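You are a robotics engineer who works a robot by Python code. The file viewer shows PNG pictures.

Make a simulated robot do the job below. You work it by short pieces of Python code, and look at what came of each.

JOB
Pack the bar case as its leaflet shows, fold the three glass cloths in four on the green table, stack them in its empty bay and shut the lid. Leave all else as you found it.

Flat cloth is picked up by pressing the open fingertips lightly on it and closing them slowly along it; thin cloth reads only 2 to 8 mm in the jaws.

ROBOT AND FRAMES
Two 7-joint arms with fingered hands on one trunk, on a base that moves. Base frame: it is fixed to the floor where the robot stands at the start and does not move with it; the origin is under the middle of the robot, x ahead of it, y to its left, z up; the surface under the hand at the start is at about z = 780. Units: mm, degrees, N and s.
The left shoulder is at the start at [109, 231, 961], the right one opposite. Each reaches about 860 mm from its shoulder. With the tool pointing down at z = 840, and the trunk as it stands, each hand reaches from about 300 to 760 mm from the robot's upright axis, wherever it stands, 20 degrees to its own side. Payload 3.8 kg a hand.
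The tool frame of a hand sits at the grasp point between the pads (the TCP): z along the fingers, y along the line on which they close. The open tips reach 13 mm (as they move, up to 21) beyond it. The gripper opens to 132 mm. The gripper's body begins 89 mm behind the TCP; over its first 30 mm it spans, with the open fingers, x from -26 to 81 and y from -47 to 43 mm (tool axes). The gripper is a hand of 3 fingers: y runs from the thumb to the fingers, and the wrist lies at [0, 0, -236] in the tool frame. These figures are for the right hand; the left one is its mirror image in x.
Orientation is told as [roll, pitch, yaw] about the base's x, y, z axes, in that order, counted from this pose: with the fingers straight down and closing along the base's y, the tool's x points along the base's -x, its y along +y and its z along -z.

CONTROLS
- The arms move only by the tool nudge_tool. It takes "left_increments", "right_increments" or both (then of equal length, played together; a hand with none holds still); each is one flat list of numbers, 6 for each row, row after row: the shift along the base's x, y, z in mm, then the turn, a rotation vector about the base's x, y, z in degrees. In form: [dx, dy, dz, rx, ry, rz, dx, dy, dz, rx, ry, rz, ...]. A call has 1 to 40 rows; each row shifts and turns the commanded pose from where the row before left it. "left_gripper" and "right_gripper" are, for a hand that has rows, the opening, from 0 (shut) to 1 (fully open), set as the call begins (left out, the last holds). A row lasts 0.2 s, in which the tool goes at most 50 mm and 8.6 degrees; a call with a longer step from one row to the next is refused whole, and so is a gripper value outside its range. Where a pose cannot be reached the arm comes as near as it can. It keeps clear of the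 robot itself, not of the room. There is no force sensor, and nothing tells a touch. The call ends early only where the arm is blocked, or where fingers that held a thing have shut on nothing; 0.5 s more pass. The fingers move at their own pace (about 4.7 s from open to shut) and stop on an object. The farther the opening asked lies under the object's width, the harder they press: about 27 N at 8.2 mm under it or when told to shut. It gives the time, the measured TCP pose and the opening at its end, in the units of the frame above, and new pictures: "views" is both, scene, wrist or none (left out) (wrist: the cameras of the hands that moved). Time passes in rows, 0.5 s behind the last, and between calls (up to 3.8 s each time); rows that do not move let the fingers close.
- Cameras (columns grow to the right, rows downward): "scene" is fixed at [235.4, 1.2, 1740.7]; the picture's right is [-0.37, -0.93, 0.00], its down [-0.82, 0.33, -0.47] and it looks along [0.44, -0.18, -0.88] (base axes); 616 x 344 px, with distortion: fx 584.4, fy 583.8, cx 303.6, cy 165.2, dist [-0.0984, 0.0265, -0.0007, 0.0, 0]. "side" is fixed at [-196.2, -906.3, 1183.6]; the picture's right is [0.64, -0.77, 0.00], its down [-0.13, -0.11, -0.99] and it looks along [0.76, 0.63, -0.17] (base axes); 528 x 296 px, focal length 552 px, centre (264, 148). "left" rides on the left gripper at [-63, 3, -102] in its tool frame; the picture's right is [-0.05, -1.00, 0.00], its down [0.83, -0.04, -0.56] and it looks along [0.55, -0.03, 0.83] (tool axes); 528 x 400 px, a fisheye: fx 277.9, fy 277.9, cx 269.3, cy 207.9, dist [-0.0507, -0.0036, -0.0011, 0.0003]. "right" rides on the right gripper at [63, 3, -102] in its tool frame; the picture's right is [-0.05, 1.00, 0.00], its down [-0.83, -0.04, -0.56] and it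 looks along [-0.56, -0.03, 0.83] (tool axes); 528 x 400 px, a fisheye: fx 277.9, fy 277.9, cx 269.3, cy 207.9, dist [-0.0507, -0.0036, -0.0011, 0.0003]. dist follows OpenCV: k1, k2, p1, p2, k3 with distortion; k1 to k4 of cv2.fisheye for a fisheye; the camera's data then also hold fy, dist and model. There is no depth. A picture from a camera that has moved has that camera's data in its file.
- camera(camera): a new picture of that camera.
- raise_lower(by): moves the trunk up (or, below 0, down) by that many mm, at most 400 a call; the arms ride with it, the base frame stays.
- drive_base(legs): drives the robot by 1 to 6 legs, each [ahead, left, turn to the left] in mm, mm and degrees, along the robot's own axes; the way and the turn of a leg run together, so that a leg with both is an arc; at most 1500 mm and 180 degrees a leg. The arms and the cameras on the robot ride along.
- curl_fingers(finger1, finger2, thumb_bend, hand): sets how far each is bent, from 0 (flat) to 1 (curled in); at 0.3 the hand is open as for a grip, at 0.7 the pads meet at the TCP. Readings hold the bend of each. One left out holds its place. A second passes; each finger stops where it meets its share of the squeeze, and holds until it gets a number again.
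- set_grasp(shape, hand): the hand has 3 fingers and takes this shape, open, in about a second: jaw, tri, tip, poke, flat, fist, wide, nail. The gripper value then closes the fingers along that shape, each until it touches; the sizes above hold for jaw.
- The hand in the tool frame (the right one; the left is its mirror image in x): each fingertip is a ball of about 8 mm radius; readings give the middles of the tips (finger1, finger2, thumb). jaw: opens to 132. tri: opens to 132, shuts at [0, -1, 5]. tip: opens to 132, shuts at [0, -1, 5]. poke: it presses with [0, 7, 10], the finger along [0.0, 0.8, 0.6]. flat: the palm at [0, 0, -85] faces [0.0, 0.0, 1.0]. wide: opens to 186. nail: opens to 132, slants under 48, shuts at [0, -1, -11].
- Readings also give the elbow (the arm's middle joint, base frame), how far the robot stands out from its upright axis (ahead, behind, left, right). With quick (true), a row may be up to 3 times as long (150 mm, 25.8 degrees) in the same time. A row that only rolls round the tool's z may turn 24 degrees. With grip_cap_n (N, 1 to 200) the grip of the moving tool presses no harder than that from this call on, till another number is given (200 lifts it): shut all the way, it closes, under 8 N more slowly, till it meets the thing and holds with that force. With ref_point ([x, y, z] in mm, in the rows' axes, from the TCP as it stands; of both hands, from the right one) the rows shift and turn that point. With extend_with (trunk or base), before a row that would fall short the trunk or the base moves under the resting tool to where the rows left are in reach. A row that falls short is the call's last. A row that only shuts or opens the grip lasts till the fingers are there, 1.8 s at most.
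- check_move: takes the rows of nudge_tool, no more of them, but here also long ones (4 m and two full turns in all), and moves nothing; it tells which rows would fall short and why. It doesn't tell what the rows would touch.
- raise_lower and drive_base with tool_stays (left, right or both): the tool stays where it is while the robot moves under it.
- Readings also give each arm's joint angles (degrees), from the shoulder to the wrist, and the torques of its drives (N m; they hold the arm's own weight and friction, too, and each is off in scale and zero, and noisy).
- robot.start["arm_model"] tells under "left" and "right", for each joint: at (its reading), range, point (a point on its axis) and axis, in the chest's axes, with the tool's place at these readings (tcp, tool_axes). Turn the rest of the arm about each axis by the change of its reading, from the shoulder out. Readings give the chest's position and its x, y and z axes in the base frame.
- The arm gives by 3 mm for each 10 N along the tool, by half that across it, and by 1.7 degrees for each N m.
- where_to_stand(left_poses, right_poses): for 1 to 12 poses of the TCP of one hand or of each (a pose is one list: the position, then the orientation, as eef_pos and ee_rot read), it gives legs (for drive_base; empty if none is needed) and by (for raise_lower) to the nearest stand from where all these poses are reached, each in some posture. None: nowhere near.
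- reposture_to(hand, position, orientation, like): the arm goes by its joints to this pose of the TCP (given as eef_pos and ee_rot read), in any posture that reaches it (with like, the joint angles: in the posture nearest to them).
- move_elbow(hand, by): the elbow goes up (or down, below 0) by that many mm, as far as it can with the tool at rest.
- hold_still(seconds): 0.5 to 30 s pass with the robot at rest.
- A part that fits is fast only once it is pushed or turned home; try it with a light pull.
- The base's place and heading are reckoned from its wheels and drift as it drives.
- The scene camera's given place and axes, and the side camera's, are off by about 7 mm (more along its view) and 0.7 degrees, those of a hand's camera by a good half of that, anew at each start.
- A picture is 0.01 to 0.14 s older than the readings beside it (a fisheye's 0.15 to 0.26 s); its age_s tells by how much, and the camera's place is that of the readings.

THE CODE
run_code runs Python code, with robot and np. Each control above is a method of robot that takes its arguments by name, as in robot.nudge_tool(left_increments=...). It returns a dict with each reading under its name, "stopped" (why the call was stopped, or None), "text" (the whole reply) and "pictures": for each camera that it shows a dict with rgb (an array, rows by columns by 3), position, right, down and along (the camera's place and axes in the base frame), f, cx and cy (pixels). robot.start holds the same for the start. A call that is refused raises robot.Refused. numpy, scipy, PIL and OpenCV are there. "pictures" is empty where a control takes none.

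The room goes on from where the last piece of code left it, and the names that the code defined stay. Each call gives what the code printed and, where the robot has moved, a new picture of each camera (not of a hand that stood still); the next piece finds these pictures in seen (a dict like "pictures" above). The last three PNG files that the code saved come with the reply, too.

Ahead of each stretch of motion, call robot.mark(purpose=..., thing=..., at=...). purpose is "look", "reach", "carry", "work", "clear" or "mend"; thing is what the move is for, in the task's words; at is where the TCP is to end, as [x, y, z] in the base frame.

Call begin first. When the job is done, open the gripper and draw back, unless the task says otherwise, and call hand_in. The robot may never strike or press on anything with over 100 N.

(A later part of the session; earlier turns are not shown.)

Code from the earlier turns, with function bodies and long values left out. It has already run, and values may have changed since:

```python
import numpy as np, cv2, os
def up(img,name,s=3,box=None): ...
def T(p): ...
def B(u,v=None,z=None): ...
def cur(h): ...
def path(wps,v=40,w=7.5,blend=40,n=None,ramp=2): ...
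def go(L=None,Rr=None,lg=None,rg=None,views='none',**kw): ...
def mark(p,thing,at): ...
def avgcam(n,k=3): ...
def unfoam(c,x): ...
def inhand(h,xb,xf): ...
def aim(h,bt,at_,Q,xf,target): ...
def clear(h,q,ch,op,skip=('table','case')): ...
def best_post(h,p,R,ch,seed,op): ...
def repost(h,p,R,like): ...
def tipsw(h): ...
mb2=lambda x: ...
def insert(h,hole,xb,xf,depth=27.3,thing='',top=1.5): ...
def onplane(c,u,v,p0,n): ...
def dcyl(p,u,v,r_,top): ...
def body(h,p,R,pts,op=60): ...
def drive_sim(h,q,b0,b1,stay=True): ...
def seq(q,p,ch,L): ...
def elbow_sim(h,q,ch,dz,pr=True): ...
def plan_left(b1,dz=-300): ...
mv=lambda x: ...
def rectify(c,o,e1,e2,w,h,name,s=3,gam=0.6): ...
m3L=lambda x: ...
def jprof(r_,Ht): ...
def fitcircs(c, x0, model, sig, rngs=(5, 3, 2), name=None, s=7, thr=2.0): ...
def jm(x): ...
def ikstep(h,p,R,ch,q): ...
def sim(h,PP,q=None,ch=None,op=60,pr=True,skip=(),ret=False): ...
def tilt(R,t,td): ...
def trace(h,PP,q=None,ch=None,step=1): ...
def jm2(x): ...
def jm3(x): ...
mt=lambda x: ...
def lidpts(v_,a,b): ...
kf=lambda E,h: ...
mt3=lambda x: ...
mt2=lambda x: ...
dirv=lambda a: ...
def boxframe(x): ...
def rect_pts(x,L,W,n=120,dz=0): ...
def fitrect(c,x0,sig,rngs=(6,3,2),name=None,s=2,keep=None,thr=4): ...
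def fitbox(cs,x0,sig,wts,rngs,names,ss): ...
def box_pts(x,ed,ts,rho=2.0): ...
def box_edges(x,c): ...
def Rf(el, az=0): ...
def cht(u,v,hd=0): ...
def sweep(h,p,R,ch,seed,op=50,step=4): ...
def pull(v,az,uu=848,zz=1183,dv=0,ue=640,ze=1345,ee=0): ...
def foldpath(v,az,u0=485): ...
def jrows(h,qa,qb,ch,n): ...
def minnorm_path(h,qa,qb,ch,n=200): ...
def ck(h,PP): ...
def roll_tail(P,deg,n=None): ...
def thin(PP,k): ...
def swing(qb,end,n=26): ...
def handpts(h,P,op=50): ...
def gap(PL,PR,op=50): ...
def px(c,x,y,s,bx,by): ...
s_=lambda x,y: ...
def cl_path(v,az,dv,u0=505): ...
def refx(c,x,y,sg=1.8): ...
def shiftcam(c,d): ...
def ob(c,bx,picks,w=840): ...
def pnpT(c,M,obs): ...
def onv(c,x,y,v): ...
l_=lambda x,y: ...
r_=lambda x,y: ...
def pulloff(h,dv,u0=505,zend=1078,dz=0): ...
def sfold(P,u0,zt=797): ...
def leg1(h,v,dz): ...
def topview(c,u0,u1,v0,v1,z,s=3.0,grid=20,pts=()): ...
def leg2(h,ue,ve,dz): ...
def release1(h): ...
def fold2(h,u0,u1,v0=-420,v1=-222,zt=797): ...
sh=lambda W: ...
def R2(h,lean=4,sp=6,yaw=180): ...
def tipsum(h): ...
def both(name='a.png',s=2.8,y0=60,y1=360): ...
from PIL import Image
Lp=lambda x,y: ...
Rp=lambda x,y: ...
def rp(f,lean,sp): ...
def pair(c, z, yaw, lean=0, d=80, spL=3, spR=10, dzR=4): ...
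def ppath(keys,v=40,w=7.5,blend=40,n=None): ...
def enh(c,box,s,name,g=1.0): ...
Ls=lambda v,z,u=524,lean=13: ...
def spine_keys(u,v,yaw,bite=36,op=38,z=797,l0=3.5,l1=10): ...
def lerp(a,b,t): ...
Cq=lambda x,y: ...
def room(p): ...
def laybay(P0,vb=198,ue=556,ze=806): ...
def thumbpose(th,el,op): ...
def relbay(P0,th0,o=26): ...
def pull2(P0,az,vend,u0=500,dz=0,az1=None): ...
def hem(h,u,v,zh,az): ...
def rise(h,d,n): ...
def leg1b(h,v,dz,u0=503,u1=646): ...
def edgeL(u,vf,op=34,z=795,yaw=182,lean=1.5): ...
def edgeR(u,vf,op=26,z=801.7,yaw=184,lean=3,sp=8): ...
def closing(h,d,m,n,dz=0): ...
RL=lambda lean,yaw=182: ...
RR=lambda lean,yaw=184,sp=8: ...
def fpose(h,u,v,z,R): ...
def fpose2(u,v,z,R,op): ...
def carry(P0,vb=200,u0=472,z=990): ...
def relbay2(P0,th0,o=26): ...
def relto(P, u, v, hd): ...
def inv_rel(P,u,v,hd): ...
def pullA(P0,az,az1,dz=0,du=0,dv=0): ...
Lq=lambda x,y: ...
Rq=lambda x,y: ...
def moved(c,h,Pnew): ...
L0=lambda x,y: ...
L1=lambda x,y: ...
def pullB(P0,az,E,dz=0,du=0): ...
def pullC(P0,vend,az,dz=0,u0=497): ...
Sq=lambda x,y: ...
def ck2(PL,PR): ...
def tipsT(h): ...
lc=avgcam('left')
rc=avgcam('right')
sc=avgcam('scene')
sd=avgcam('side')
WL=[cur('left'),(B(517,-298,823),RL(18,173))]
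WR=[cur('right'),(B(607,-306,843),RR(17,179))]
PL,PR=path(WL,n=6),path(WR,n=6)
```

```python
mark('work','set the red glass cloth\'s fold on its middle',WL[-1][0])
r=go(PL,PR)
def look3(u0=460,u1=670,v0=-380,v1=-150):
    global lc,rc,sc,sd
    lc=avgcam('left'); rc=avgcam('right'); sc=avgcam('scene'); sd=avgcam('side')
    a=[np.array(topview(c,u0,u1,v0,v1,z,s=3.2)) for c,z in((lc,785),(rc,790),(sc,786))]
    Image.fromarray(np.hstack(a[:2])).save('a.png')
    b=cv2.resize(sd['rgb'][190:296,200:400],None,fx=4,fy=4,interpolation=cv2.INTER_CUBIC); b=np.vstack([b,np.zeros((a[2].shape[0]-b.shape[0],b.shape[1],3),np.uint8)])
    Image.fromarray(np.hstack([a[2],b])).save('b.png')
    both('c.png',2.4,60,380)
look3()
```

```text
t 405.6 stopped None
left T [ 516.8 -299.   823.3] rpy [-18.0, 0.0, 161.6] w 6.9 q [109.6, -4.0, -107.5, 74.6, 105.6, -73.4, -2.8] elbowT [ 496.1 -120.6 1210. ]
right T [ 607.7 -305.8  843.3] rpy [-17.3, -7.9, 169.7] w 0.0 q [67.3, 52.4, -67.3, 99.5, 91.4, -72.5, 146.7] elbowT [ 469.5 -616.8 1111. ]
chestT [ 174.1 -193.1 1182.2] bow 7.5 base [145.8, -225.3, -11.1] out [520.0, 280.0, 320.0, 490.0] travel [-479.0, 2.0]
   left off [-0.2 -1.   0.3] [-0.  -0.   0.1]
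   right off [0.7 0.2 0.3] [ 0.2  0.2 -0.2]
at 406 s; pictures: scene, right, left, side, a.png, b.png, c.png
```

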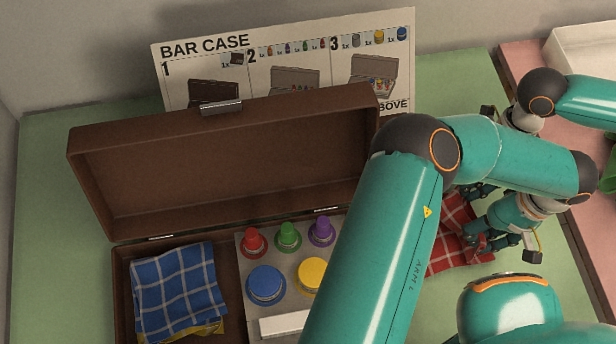

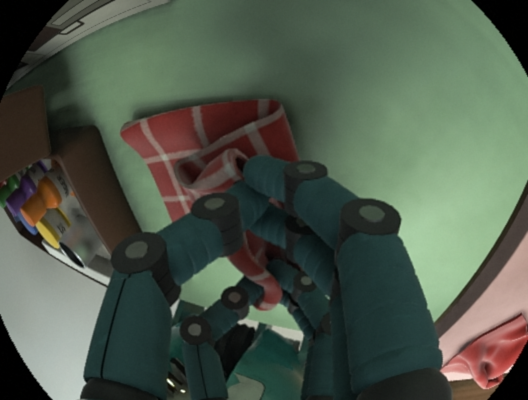

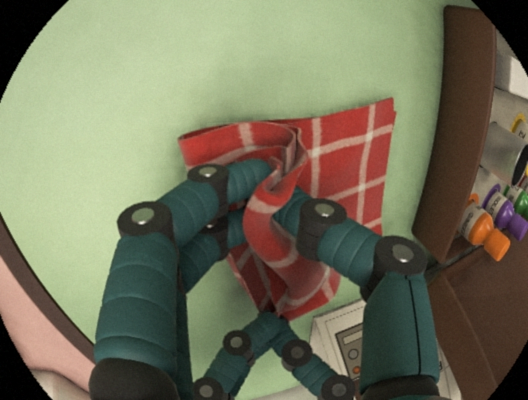

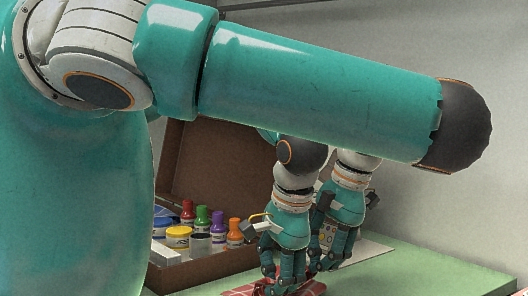

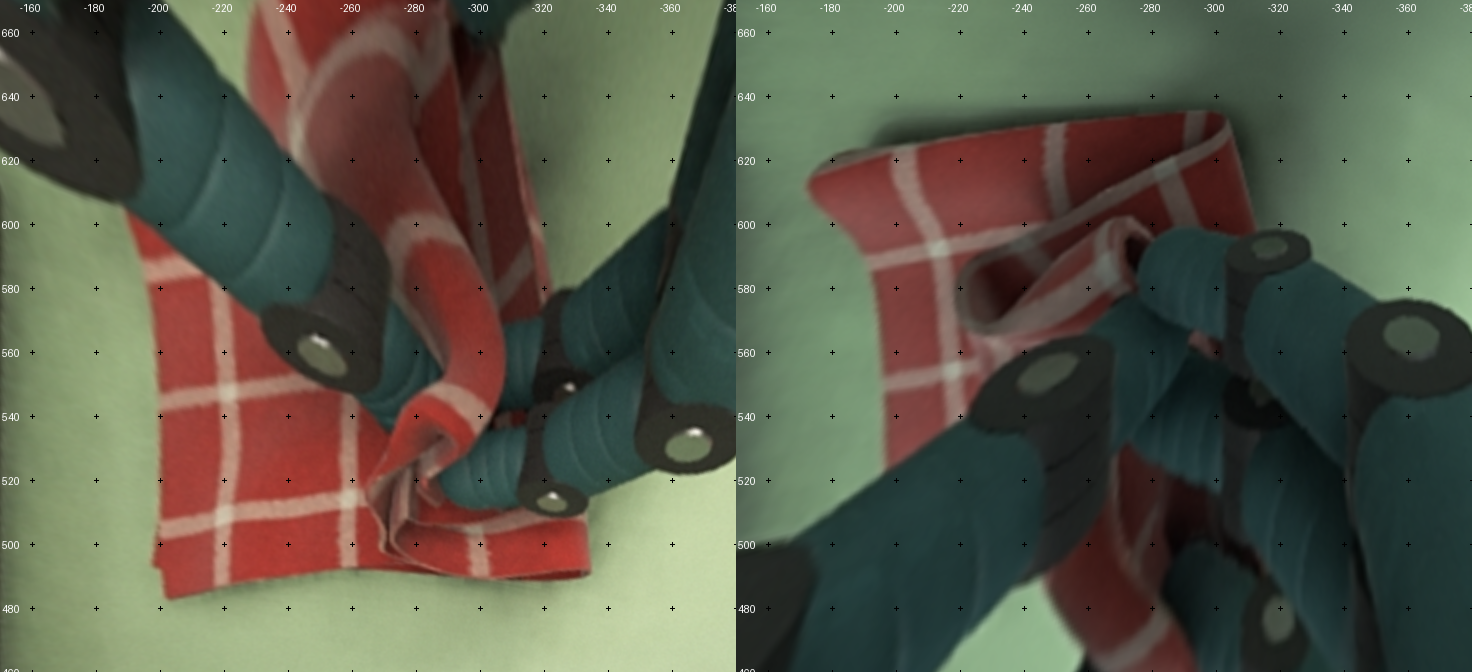

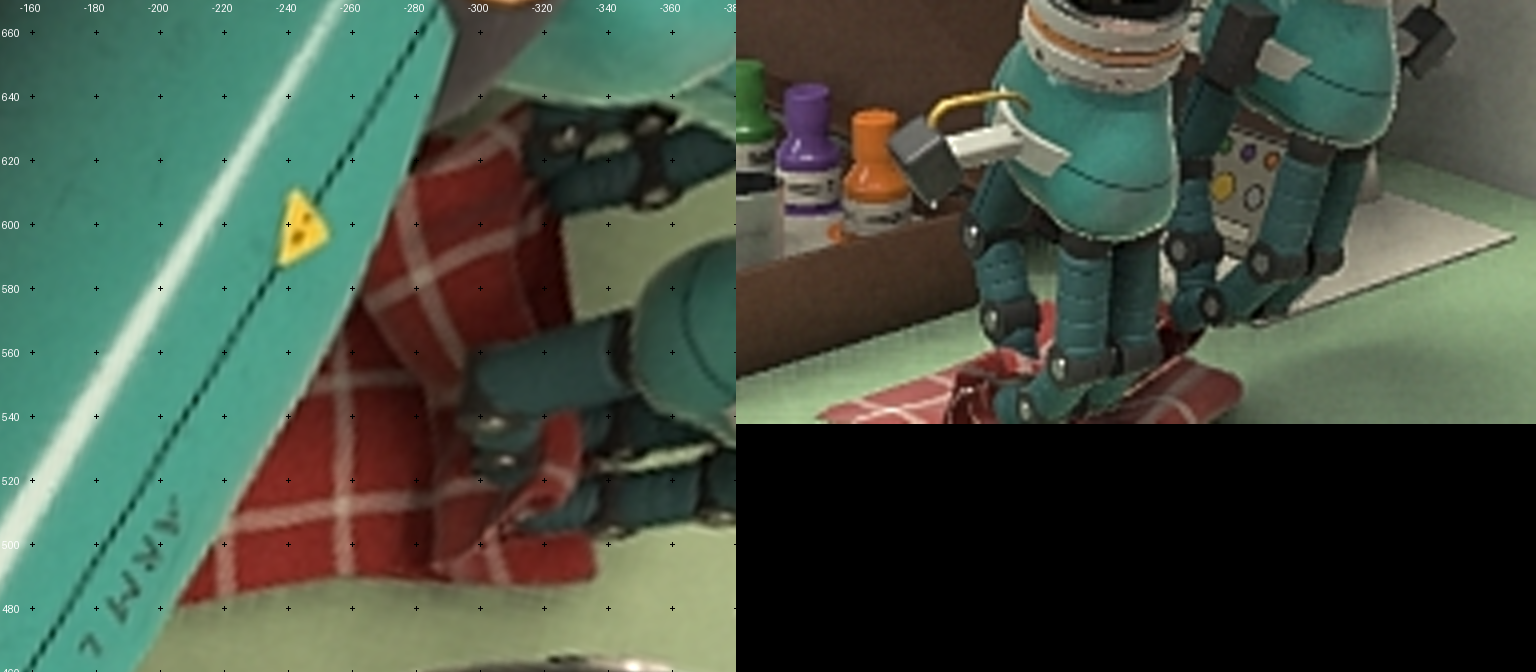

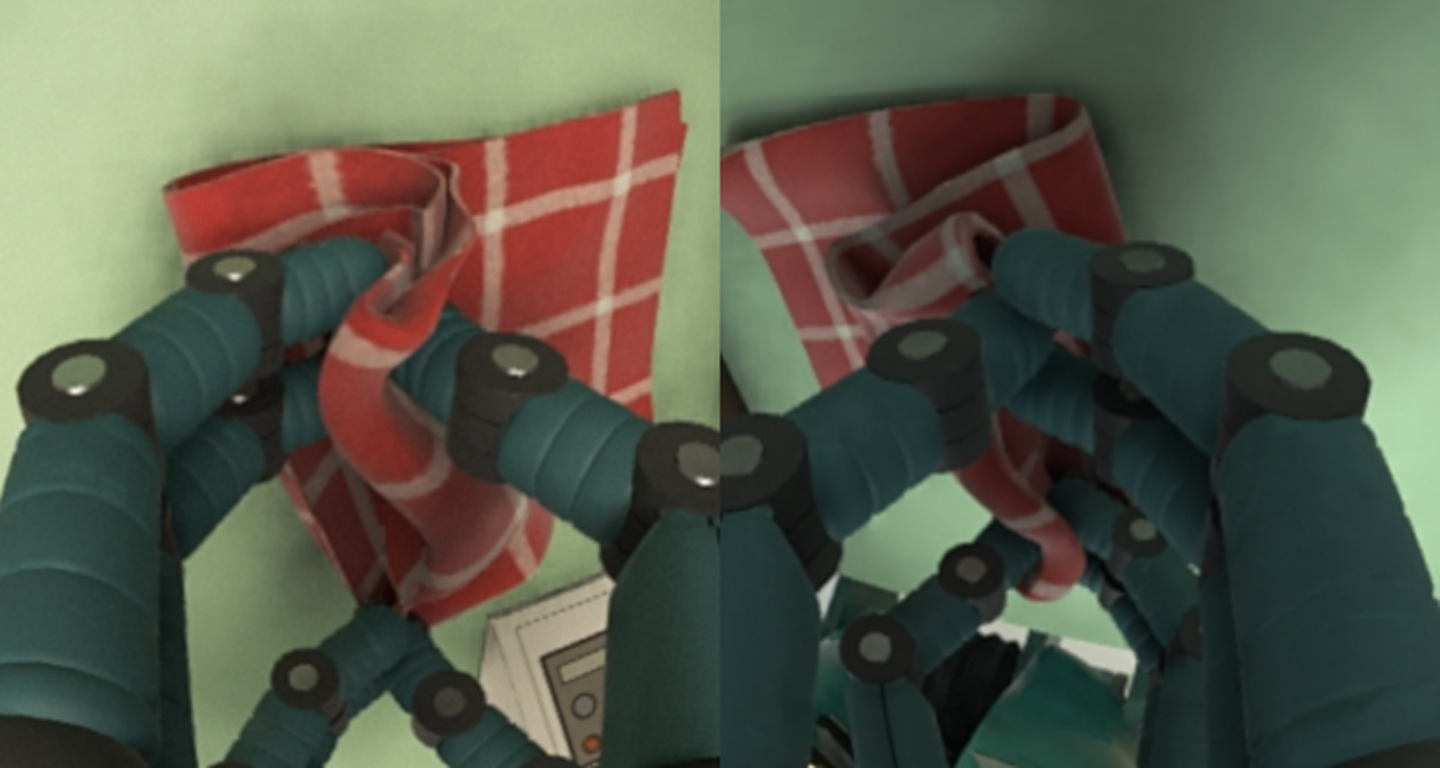

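```python
WL=[cur('left'),(B(516,-287,815),RL(21,176)),(B(515,-273,813),RL(25,180))]
WR=[cur('right'),(B(606,-285,834),RR(21,181)),(B(605,-259,830),RR(25,183))]
PL,PR=path(WL,n=5),path(WR,n=5)
print(gap(PL,PR,0)); print(np.round([np.linalg.norm(a[0]-b[0]) for a,b in zip(PL,PR)]))
qL=sim('left',PL,op=0); qR=sim('right',PR,op=0)
# opening of left
keys=[(-280,805.5,26,6),(-284,805.5,28,12),(-288,805.5,31,18),(-292,805.5,34,24),(-296,805,37,30),(-299,804.5,39,36),(-302,804,41,42),(-303,803,42,46),(-303,803,42,46)]
OL=[PL[-1]]+[fpose2(514,v,z,RL(l,181),op) for v,z,l,op in keys]
OR=[lerp(PR[-1],(B(605,-250,828),RR(36,183)),min(1,i/8)) for i in range(10)]
print(gap(OL,OR,40)); qL=sim('left',OL,qL,op=46); qR=sim('right',OR,qR,op=0)
SL=path([OL[-1],fpose2(513,-295,799,RL(43,181),46),fpose2(511,-255,799,RL(44,182),46),fpose2(509,-218,800,RL(45,182),46)],n=9)
SR=path([OR[-1],(B(605,-215,826),RR(38,183)),(B(605,-182,816),RR(40,183))],n=9)
print(gap(SL,SR,40)); qL=sim('left',SL,qL,op=46); qR=sim('right',SR,qR,op=0)
print(ck2(PL+OL[1:]+SL[1:],PR+OR[1:]+SR[1:])[:300])
```

```text
[19 19 18 19 20 21]
[93. 93. 93. 92. 92. 93.]
left 5 rows err 0.0 q [ 107.   -6. -109.   71.  107.  -80.    1.] elb [ 493. -124. 1192.] margin [ 61.  17.  38.  69.  57.  35. 170.] dq 2 {'table': (15, 'fing', 5)}
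right 5 rows err 0.0 q [ 65.  47. -66.  96.  93. -68. 140.] elb [ 473. -598. 1086.] margin [103.  70.  80.  45.  71.  43.  26.] dq 2 {'table': (31, 'fing', 5)}
[21 21 22 24 27 30 32 34 34 34]
left 9 rows err 0.0 q [  99.  -22. -107.   40.  102. -104.   -9.] elb [ 438. -183. 1131.] margin [ 63.   0.  36.  38.  56.  11. 163.] dq 6 {'table': (7, 'fing', 1)}
right 9 rows err 0.0 q [ 58.  48. -61.  94.  99. -62. 130.] elb [ 454. -611. 1063.] margin [106.  71.  81.  48.  65.  48.  33.] dq 1 {'table': (28, 'fing', 8)}
[34 35 35 33 31 29 27 26 25 25]
left 9 rows err 0.0 q [ 104.   -8. -113.   68.  108.  -97.    2.] elb [ 490. -127. 1170.] margin [ 66.   1.  34.  39.  56.  11. 163.] dq 5 {'table': (9, 'fing', 3), 'case': (21, 'fing', 9)}
right 9 rows err 0.0 q [ 59.  39. -63.  89.  97. -59. 131.] elb [ 469. -567. 1040.] margin [111.  62.  84.  50.  65.  53.  41.] dq 1 {'table': (16, 'fing', 9), 'case': (17, 'fing', 9), 'lid': (19, 'fing', 9), 'leaf': (35, 'cam', 9)}
every row is in reach
left fingertips at the last pose, as now bent (base frame): [[446.0, -299.0, 816.0], [469.0, -303.0, 816.0], [459.0, -292.0, 829.0]]
right fingertips at the last pose, as now bent (base frame): [[568.0, -298.0, 809.0], [544.0, -296.0, 813.0], [557.0, -293.0, 815.0]]
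at 406 s; pictures: scene, side
```

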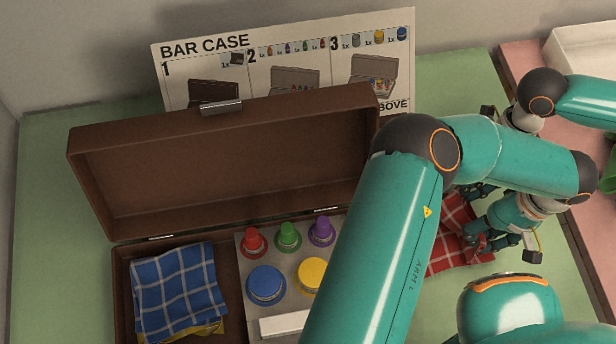

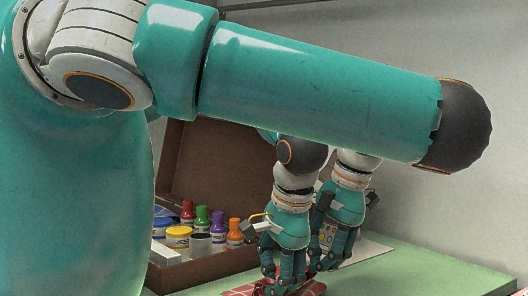

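```python
mark('work','lay the red glass cloth\'s second fold down',B(515,-273,813))
r=go(PL,PR)
keys=[(-280,805.5,26,6),(-284,805.5,27,12),(-288,805.5,29,18),(-292,805.5,31,24),(-296,805,33,30),(-299,805,35,36),(-302,805,36,42),(-304,804,36,46),(-304,804,36,46)]
OL=[cur('left')]+[fpose2(514,v,z,RL(l,181),op) for v,z,l,op in keys]
P=cur('right'); OR=[lerp(P,(B(605,-250,828),RR(33,183)),min(1,i/8)) for i in range(10)]
r=go(OL,OR,lg=0.35)
print(np.round(tipsT('left'),1)); print(tipsum('right'))
look3()
```

```text
t 407.0 stopped None
left T [ 515.1 -272.6  813.3] rpy [-24.8, 0.0, 168.3] w 6.9 q [107.8, -5.9, -110.0, 70.9, 108.1, -78.8, 1.1] elbowT [ 493.  -125.  1195.8]
right T [ 604.6 -259.4  830.3] rpy [-24.7, -7.2, 174.9] w 0.0 q [64.7, 47.2, -65.9, 96.1, 92.6, -68.3, 140.4] elbowT [ 473.6 -597.4 1085.9]
chestT [ 174.2 -193.  1182.3] bow 7.4 base [145.8, -225.3, -11.1] out [520.0, 280.0, 320.0, 470.0] travel [-479.0, 2.0]
   left off [0.1 0.4 0.3] [-0.2  0.  -0.2]
   right off [-0.4 -0.4  0.3] [-0.5 -0.   0.1]
t 409.0 stopped None
left T [ 513.  -282.7  826.3] rpy [-35.9, -0.1, 169.6] w 45.9 q [107.3, -16.9, -112.3, 53.0, 113.0, -92.3, -4.9] elbowT [ 459.2 -170.8 1171.2]
right T [ 605.5 -250.4  827.7] rpy [-33.7, -6.6, 175.7] w 0.0 q [60.5, 48.2, -63.3, 94.8, 97.9, -62.8, 132.7] elbowT [ 459.5 -608.5 1070. ]
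chestT [ 175.  -193.2 1181.9] bow 7.6 base [145.8, -225.3, -11.1] out [520.0, 280.0, 320.0, 490.0] travel [-479.0, 2.0]
   left off [-0.7 -0.7 -0.1] [-0.1  0.1  0.1]
   right off [ 0.5 -0.4 -0.3] [ 0.4 -0.1 -0.2]
[[ 501.  -305.3  804.5]
 [ 525.9 -303.7  803.8]
 [ 512.  -254.7  841.8]]
([[11.4, 2.7, 6.2], [-11.7, 2.7, 5.2], [0.2, -3.4, 4.9]], [17.4, 5.8, 6.5, 3.2, 0.4, 0.3, -0.0])
at 409 s; pictures: scene, right, left, side, a.png, b.png, c.png
```

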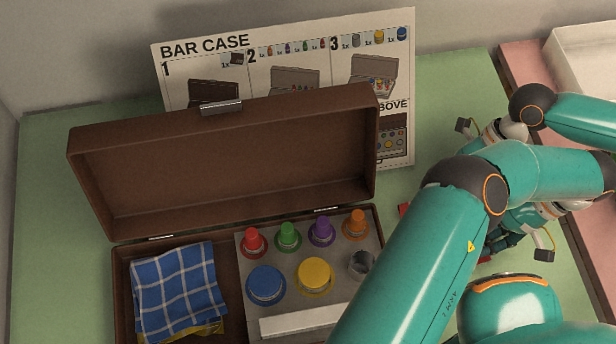

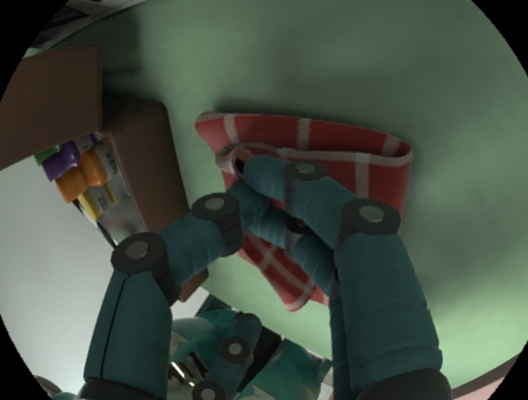

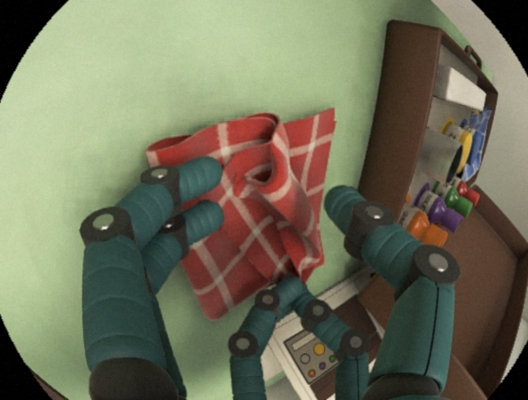

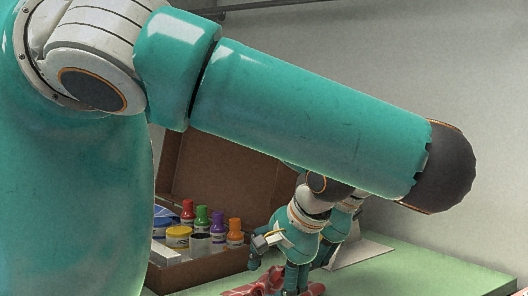

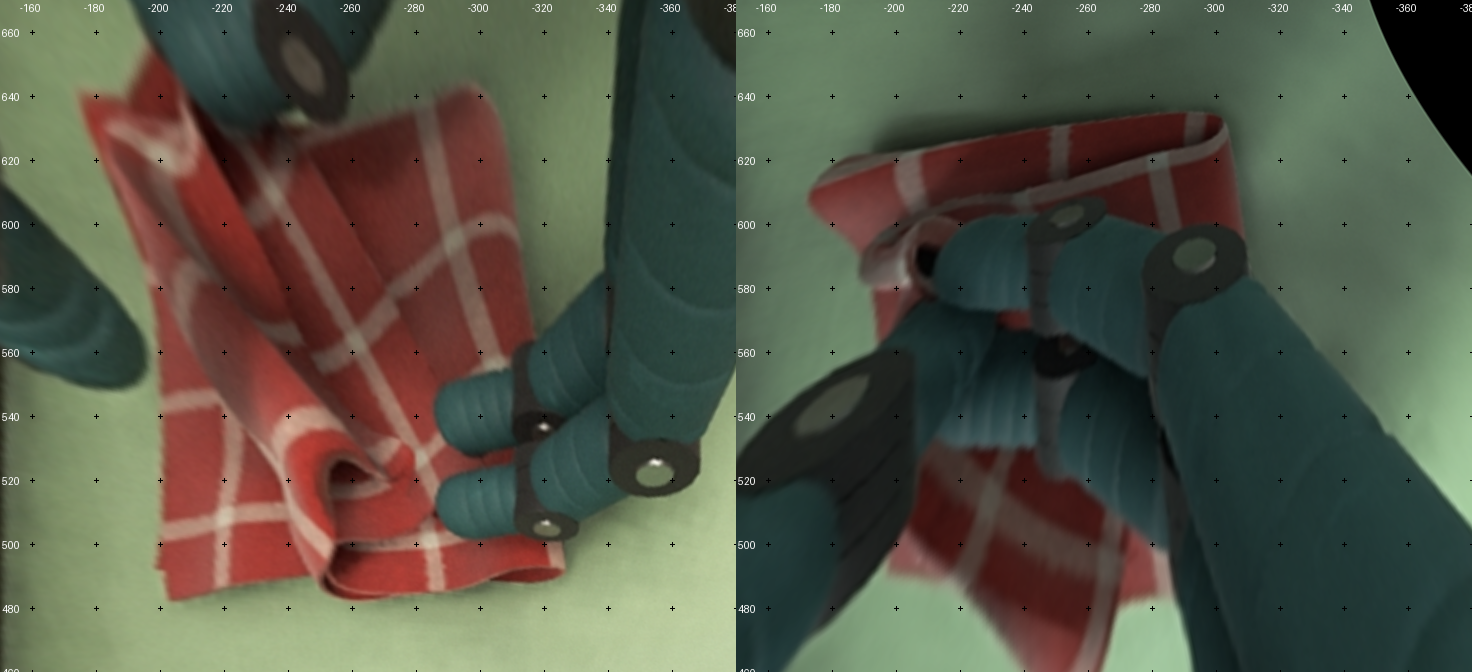

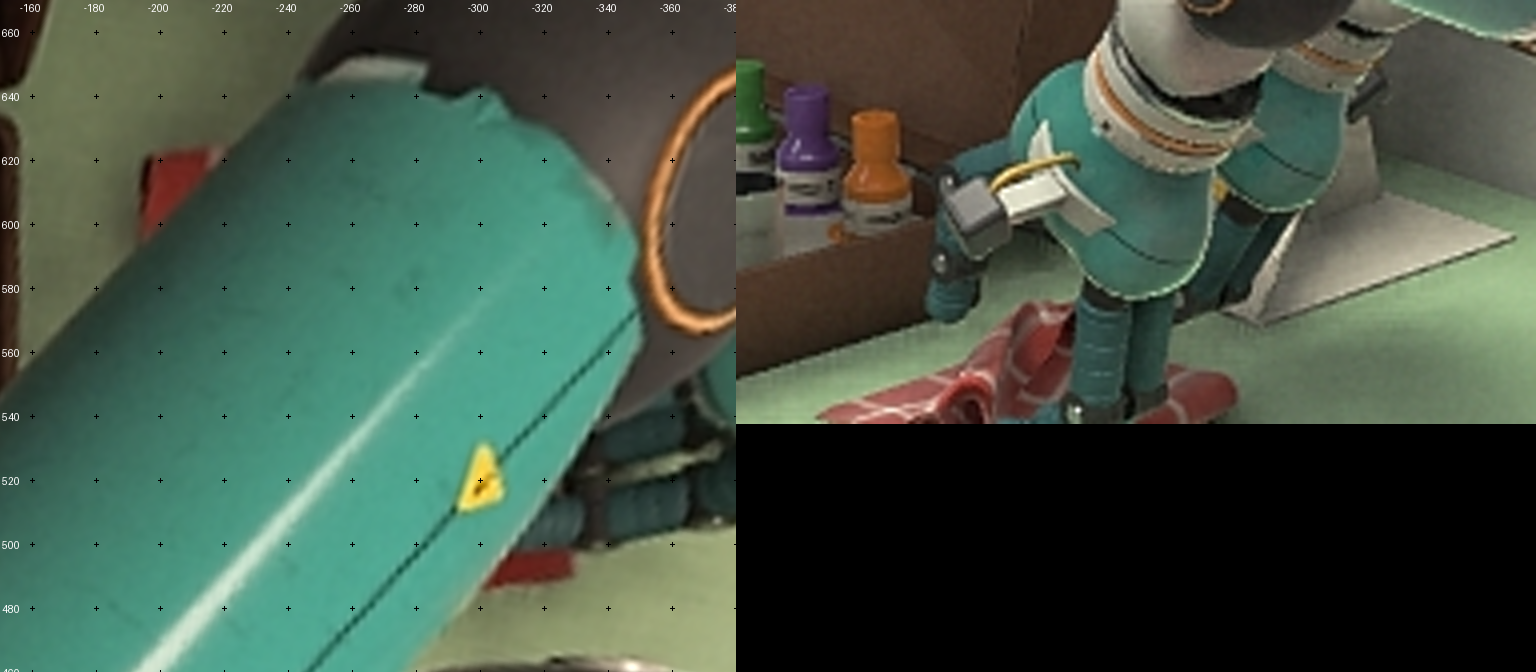

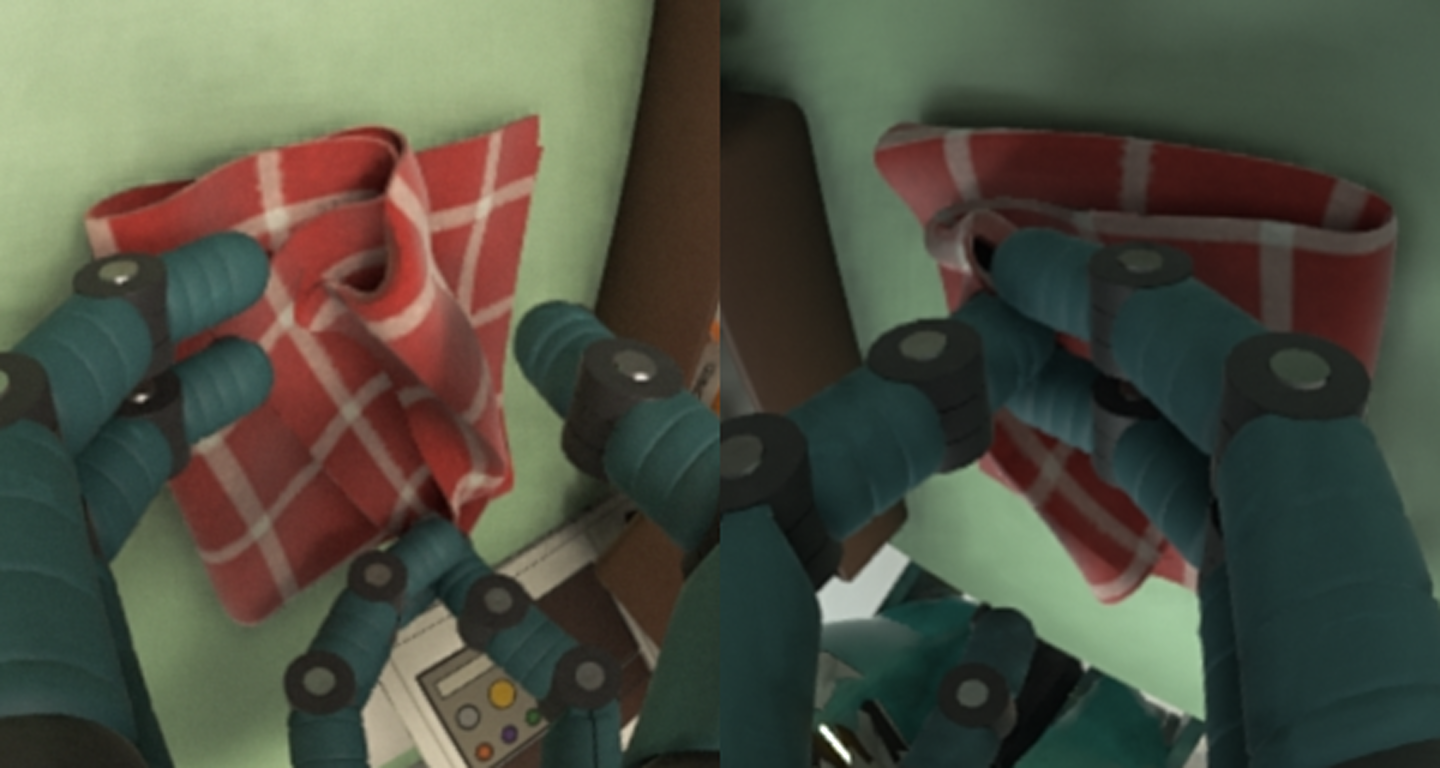

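```python
SL=path([cur('left'),fpose2(514,-305,798,RL(36,181),46),fpose2(513,-280,797,RL(39,181),46),fpose2(511,-245,797,RL(43,182),46)],n=7,blend=8)
SR=path([cur('right'),(B(605,-230,827),RR(36,183)),(B(606,-208,824),RR(38,183))],n=7)
print(gap(SL,SR,46)); print(ck2(SL,SR)[:60])
mark('work','stroke the red glass cloth\'s flap flat',SL[-1][0])
r=go(SL,SR)
print(np.round(tipsT('left'),1)); print(tipsum('right'))
look3()
```

```text
[29 31 31 30 28 27 26 26]
every row is in reach
left fingertips at the last pose, as n
t 412.4 stopped None
left T [ 510.3 -225.4  821.4] rpy [-43.1, 0.2, 170.3] w 45.9 q [106.8, -12.8, -116.6, 61.9, 113.4, -93.4, -1.1] elbowT [ 474.1 -152.4 1174.9]
right T [ 606.3 -207.2  823.7] rpy [-37.9, -6.2, 176.3] w 0.0 q [59.9, 42.8, -62.8, 91.6, 97.7, -60.2, 131.9] elbowT [ 466.7 -583.5 1052.9]
chestT [ 174.7 -193.1 1182.1] bow 7.6 base [145.8, -225.3, -11.1] out [520.0, 280.0, 320.0, 460.0] travel [-479.0, 2.0]
   left off [-0.1  0.5 -0.5] [ 0.1 -0.2 -0.2]
   right off [ 0.3  0.8 -0.3] [-0.4 -0.1 -0.1]
[[ 498.6 -245.2  796.9]
 [ 523.5 -243.3  796.5]
 [ 509.  -199.5  840.3]]
([[11.4, 2.7, 6.2], [-11.7, 2.7, 5.2], [0.3, -3.9, 4.0]], [18.0, 4.6, 6.1, 3.1, 0.6, 0.3, -0.0])
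at 412 s; pictures: scene, right, left, side, a.png, b.png, c.png
```

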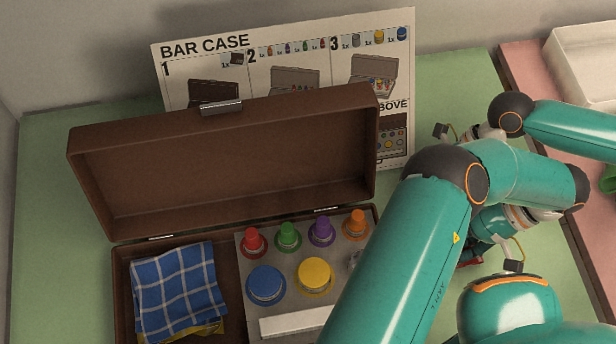

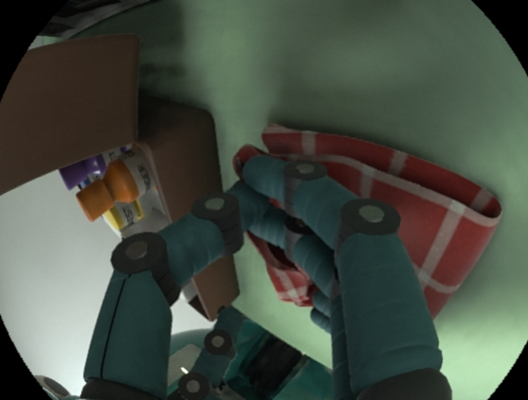

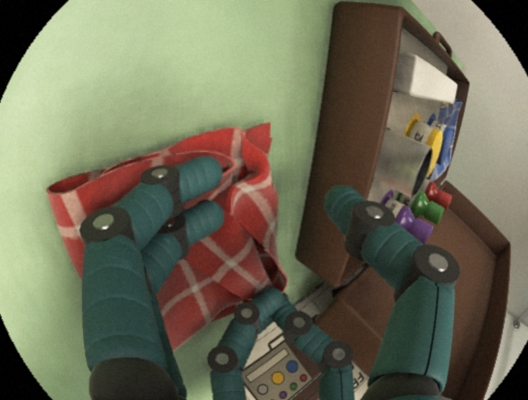

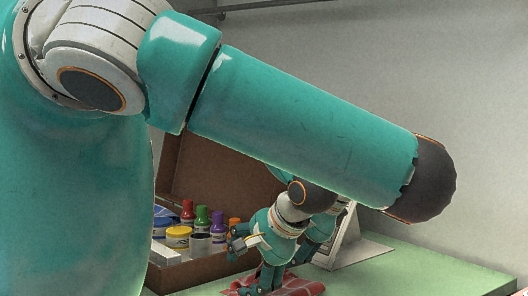

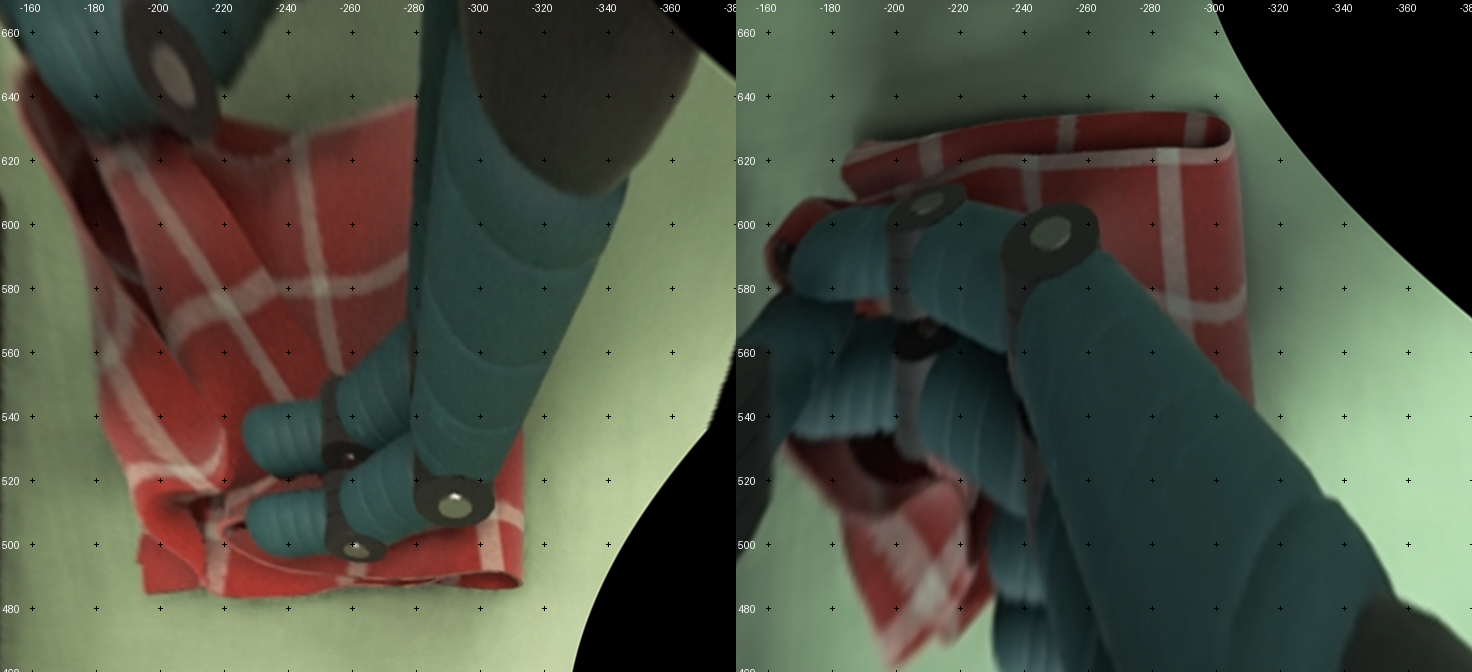

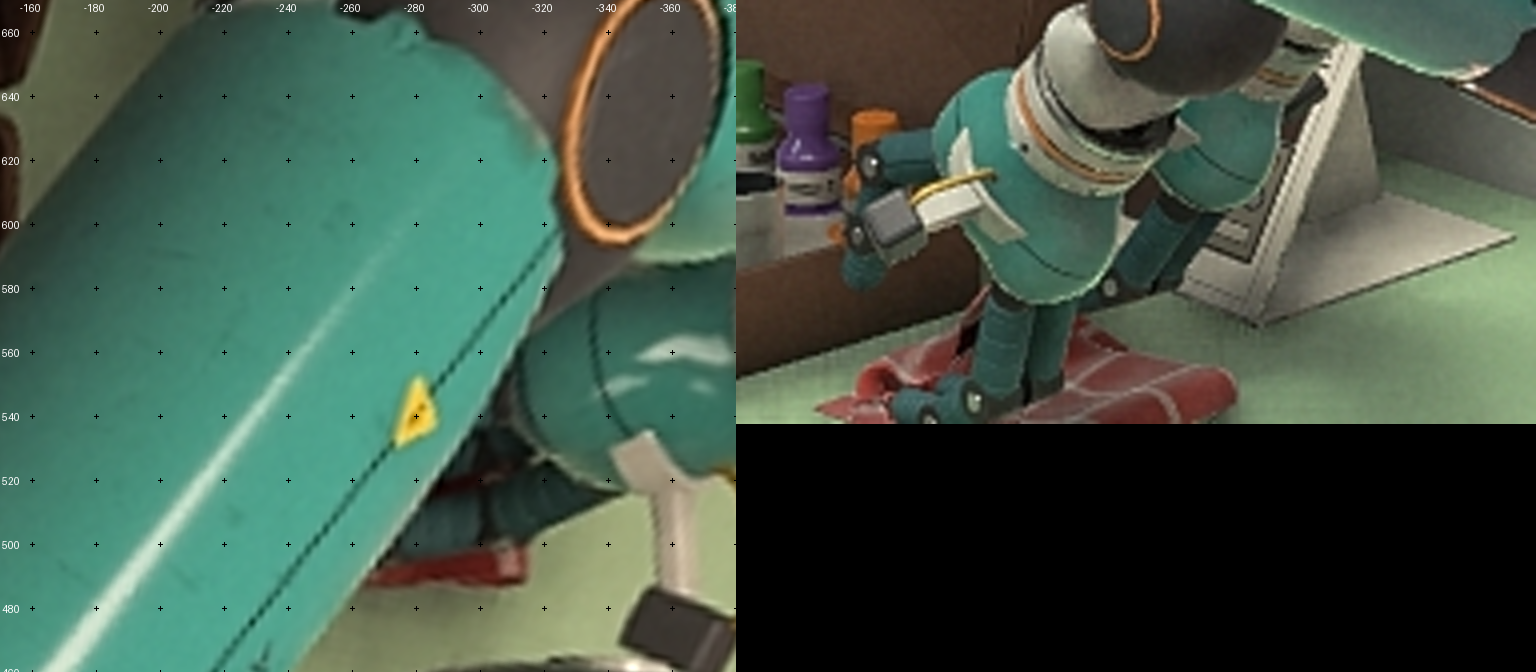

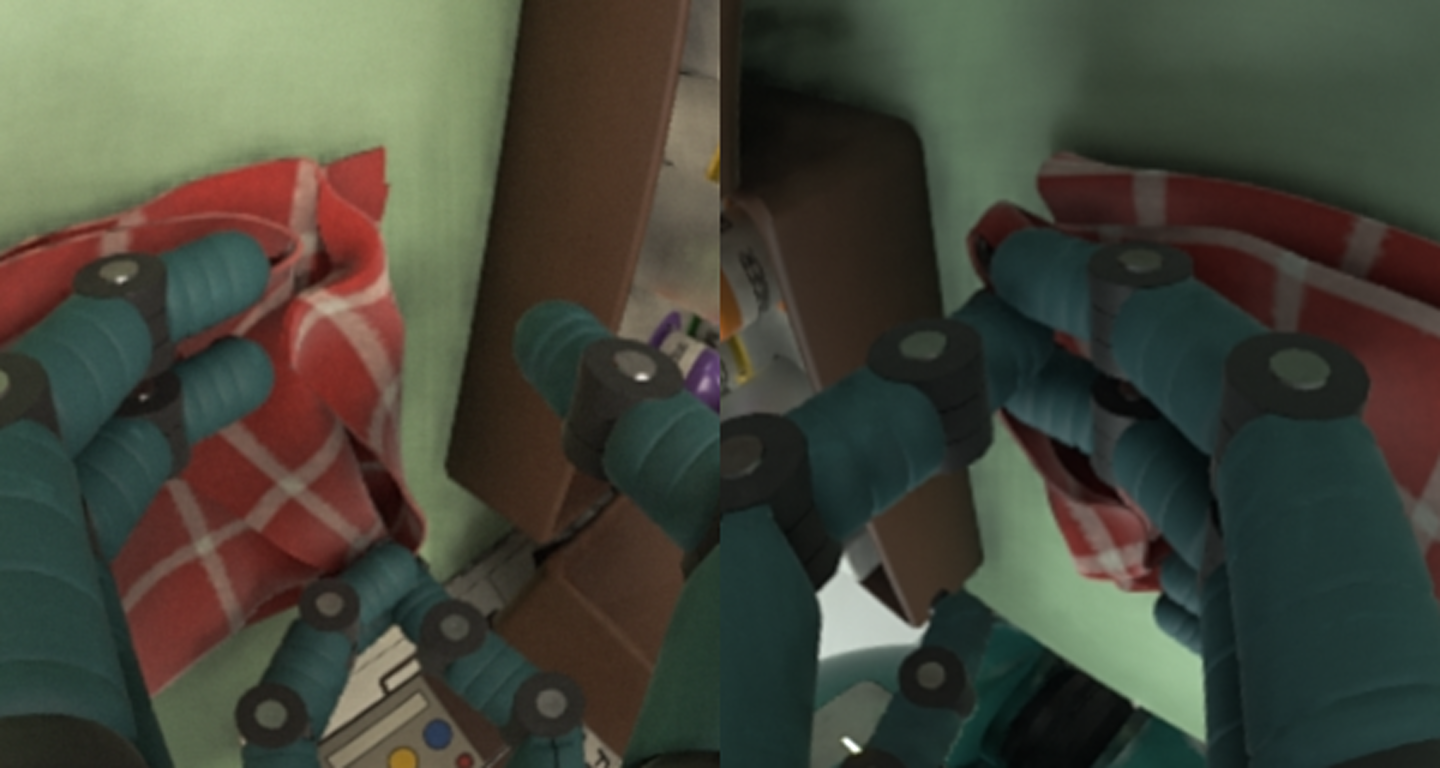

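```python
keys=[(-245,801,42,42),(-248,807,38,36),(-253,812,31,30),(-259,814,23,24),(-265,814,15,18),(-271,813,8,13),(-276,811,3,12),(-278,809,0.5,12),(-278,808,0.5,12)]
OL=[cur('left')]+[fpose2(513,v,z,RL(l,182),op) for v,z,l,op in keys]
P=cur('right'); OR=[lerp(P,(B(607,-195,822),RR(38,183)),min(1,i/6)) for i in range(10)]
print(gap(OL,OR,30)); sim('left',OL,op=30); sim('right',OR,op=0); print(ck2(OL,OR)[:60])
print([T(p[0]+p[1]@np.array([0,-(k[3]/2+9),4])).round(0) for p,k in zip(OL[1:],keys)])
```

```text
[27 25 24 24 23 24 24 24 23 23]
left 9 rows err 0.0 q [ 106.   14. -108.   98.   93.  -54.   14.] elb [ 533.  -24. 1224.] margin [ 61.  11.  32.  46.  51.  22. 158.] dq 8 {'table': (15, 'fing', 1)}
right 9 rows err 0.0 q [ 60.  41. -63.  90.  97. -60. 132.] elb [ 471. -575. 1050.] margin [110.  64.  84.  53.  66.  55.  40.] dq 0 {'table': (22, 'fing', 5), 'case': (30, 'fing', 9), 'lid': (29, 'fing', 9), 'leaf': (38, 'cam', 9)}
every row is in reach
left fingertips at the last pose, as n
[array([ 511., -202.,  841.]), array([ 512., -207.,  841.]), array([ 512., -213.,  837.]), array([ 512., -222.,  831.]), array([ 512., -232.,  824.]), array([ 512., -241.,  818.]), array([ 512., -247.,  814.]), array([ 512., -249.,  810.]), array([ 512., -249.,  809.])]
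at 412 s; pictures: scene, side
```

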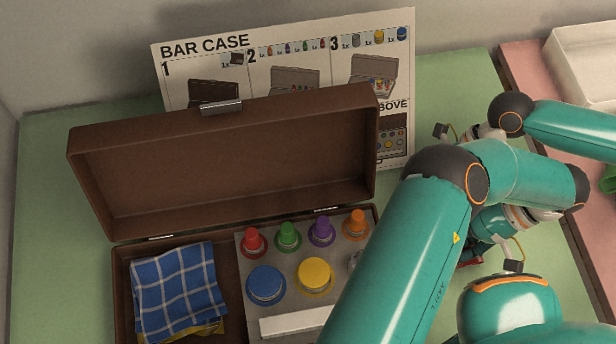

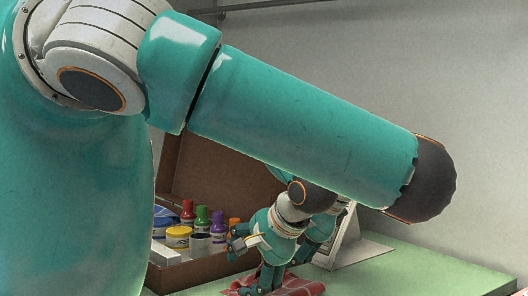

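```python
keys=[(-245,802,42,42),(-248,809,38,36),(-253,815,31,30),(-259,818,23,24),(-265,819,15,18),(-271,817,8,14),(-276,814,3,14),(-279,812,0.5,14),(-279,811,0.5,14)]
OL=[cur('left')]+[fpose2(513,v,z,RL(l,182),op) for v,z,l,op in keys]
mark('mend','red glass cloth: spread the flap and the top half',OL[-1][0])
r=go(OL,OR,lg=0.11)
print(np.round(tipsT('left'),1)); print(tipsum('right'))
look3()
topview(lc,470,640,-340,-160,792,s=6,pts=[t[:2] for t in tipsT('left')]).save('b.png')
```

```text
t 414.5 stopped None
left T [ 512.7 -263.7  816.1] rpy [-0.9, -0.5, 170.4] w 15.2 q [107.6, 13.8, -109.1, 97.1, 95.9, -53.3, 12.4] elbowT [ 531.2  -27.7 1231. ]
right T [ 606.7 -195.5  822.2] rpy [-38.5, -6.5, 176.4] w 0.0 q [60.1, 41.0, -62.9, 90.3, 97.7, -59.9, 132.1] elbowT [ 469.9 -574.8 1049. ]
chestT [ 174.5 -193.2 1182.2] bow 7.5 base [145.8, -225.3, -11.1] out [520.0, 280.0, 310.0, 450.0] travel [-479.0, 2.0]
   left off [ 0.2  0.4 -0.2] [ 0.5  0.4 -0.1]
   right off [-0.3 -0.5  0.2] [ 0.2  0.2 -0.1]
[[ 501.  -278.6  811. ]
 [ 524.9 -277.9  810.8]
 [ 511.8 -247.6  812.6]]
([[11.4, 2.7, 6.2], [-11.7, 2.7, 5.2], [0.3, -3.9, 4.0]], [17.9, 5.1, 6.1, 3.5, 0.6, 0.3, 0.0])
at 415 s; pictures: scene, right, left, side, a.png, c.png, b.png
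```

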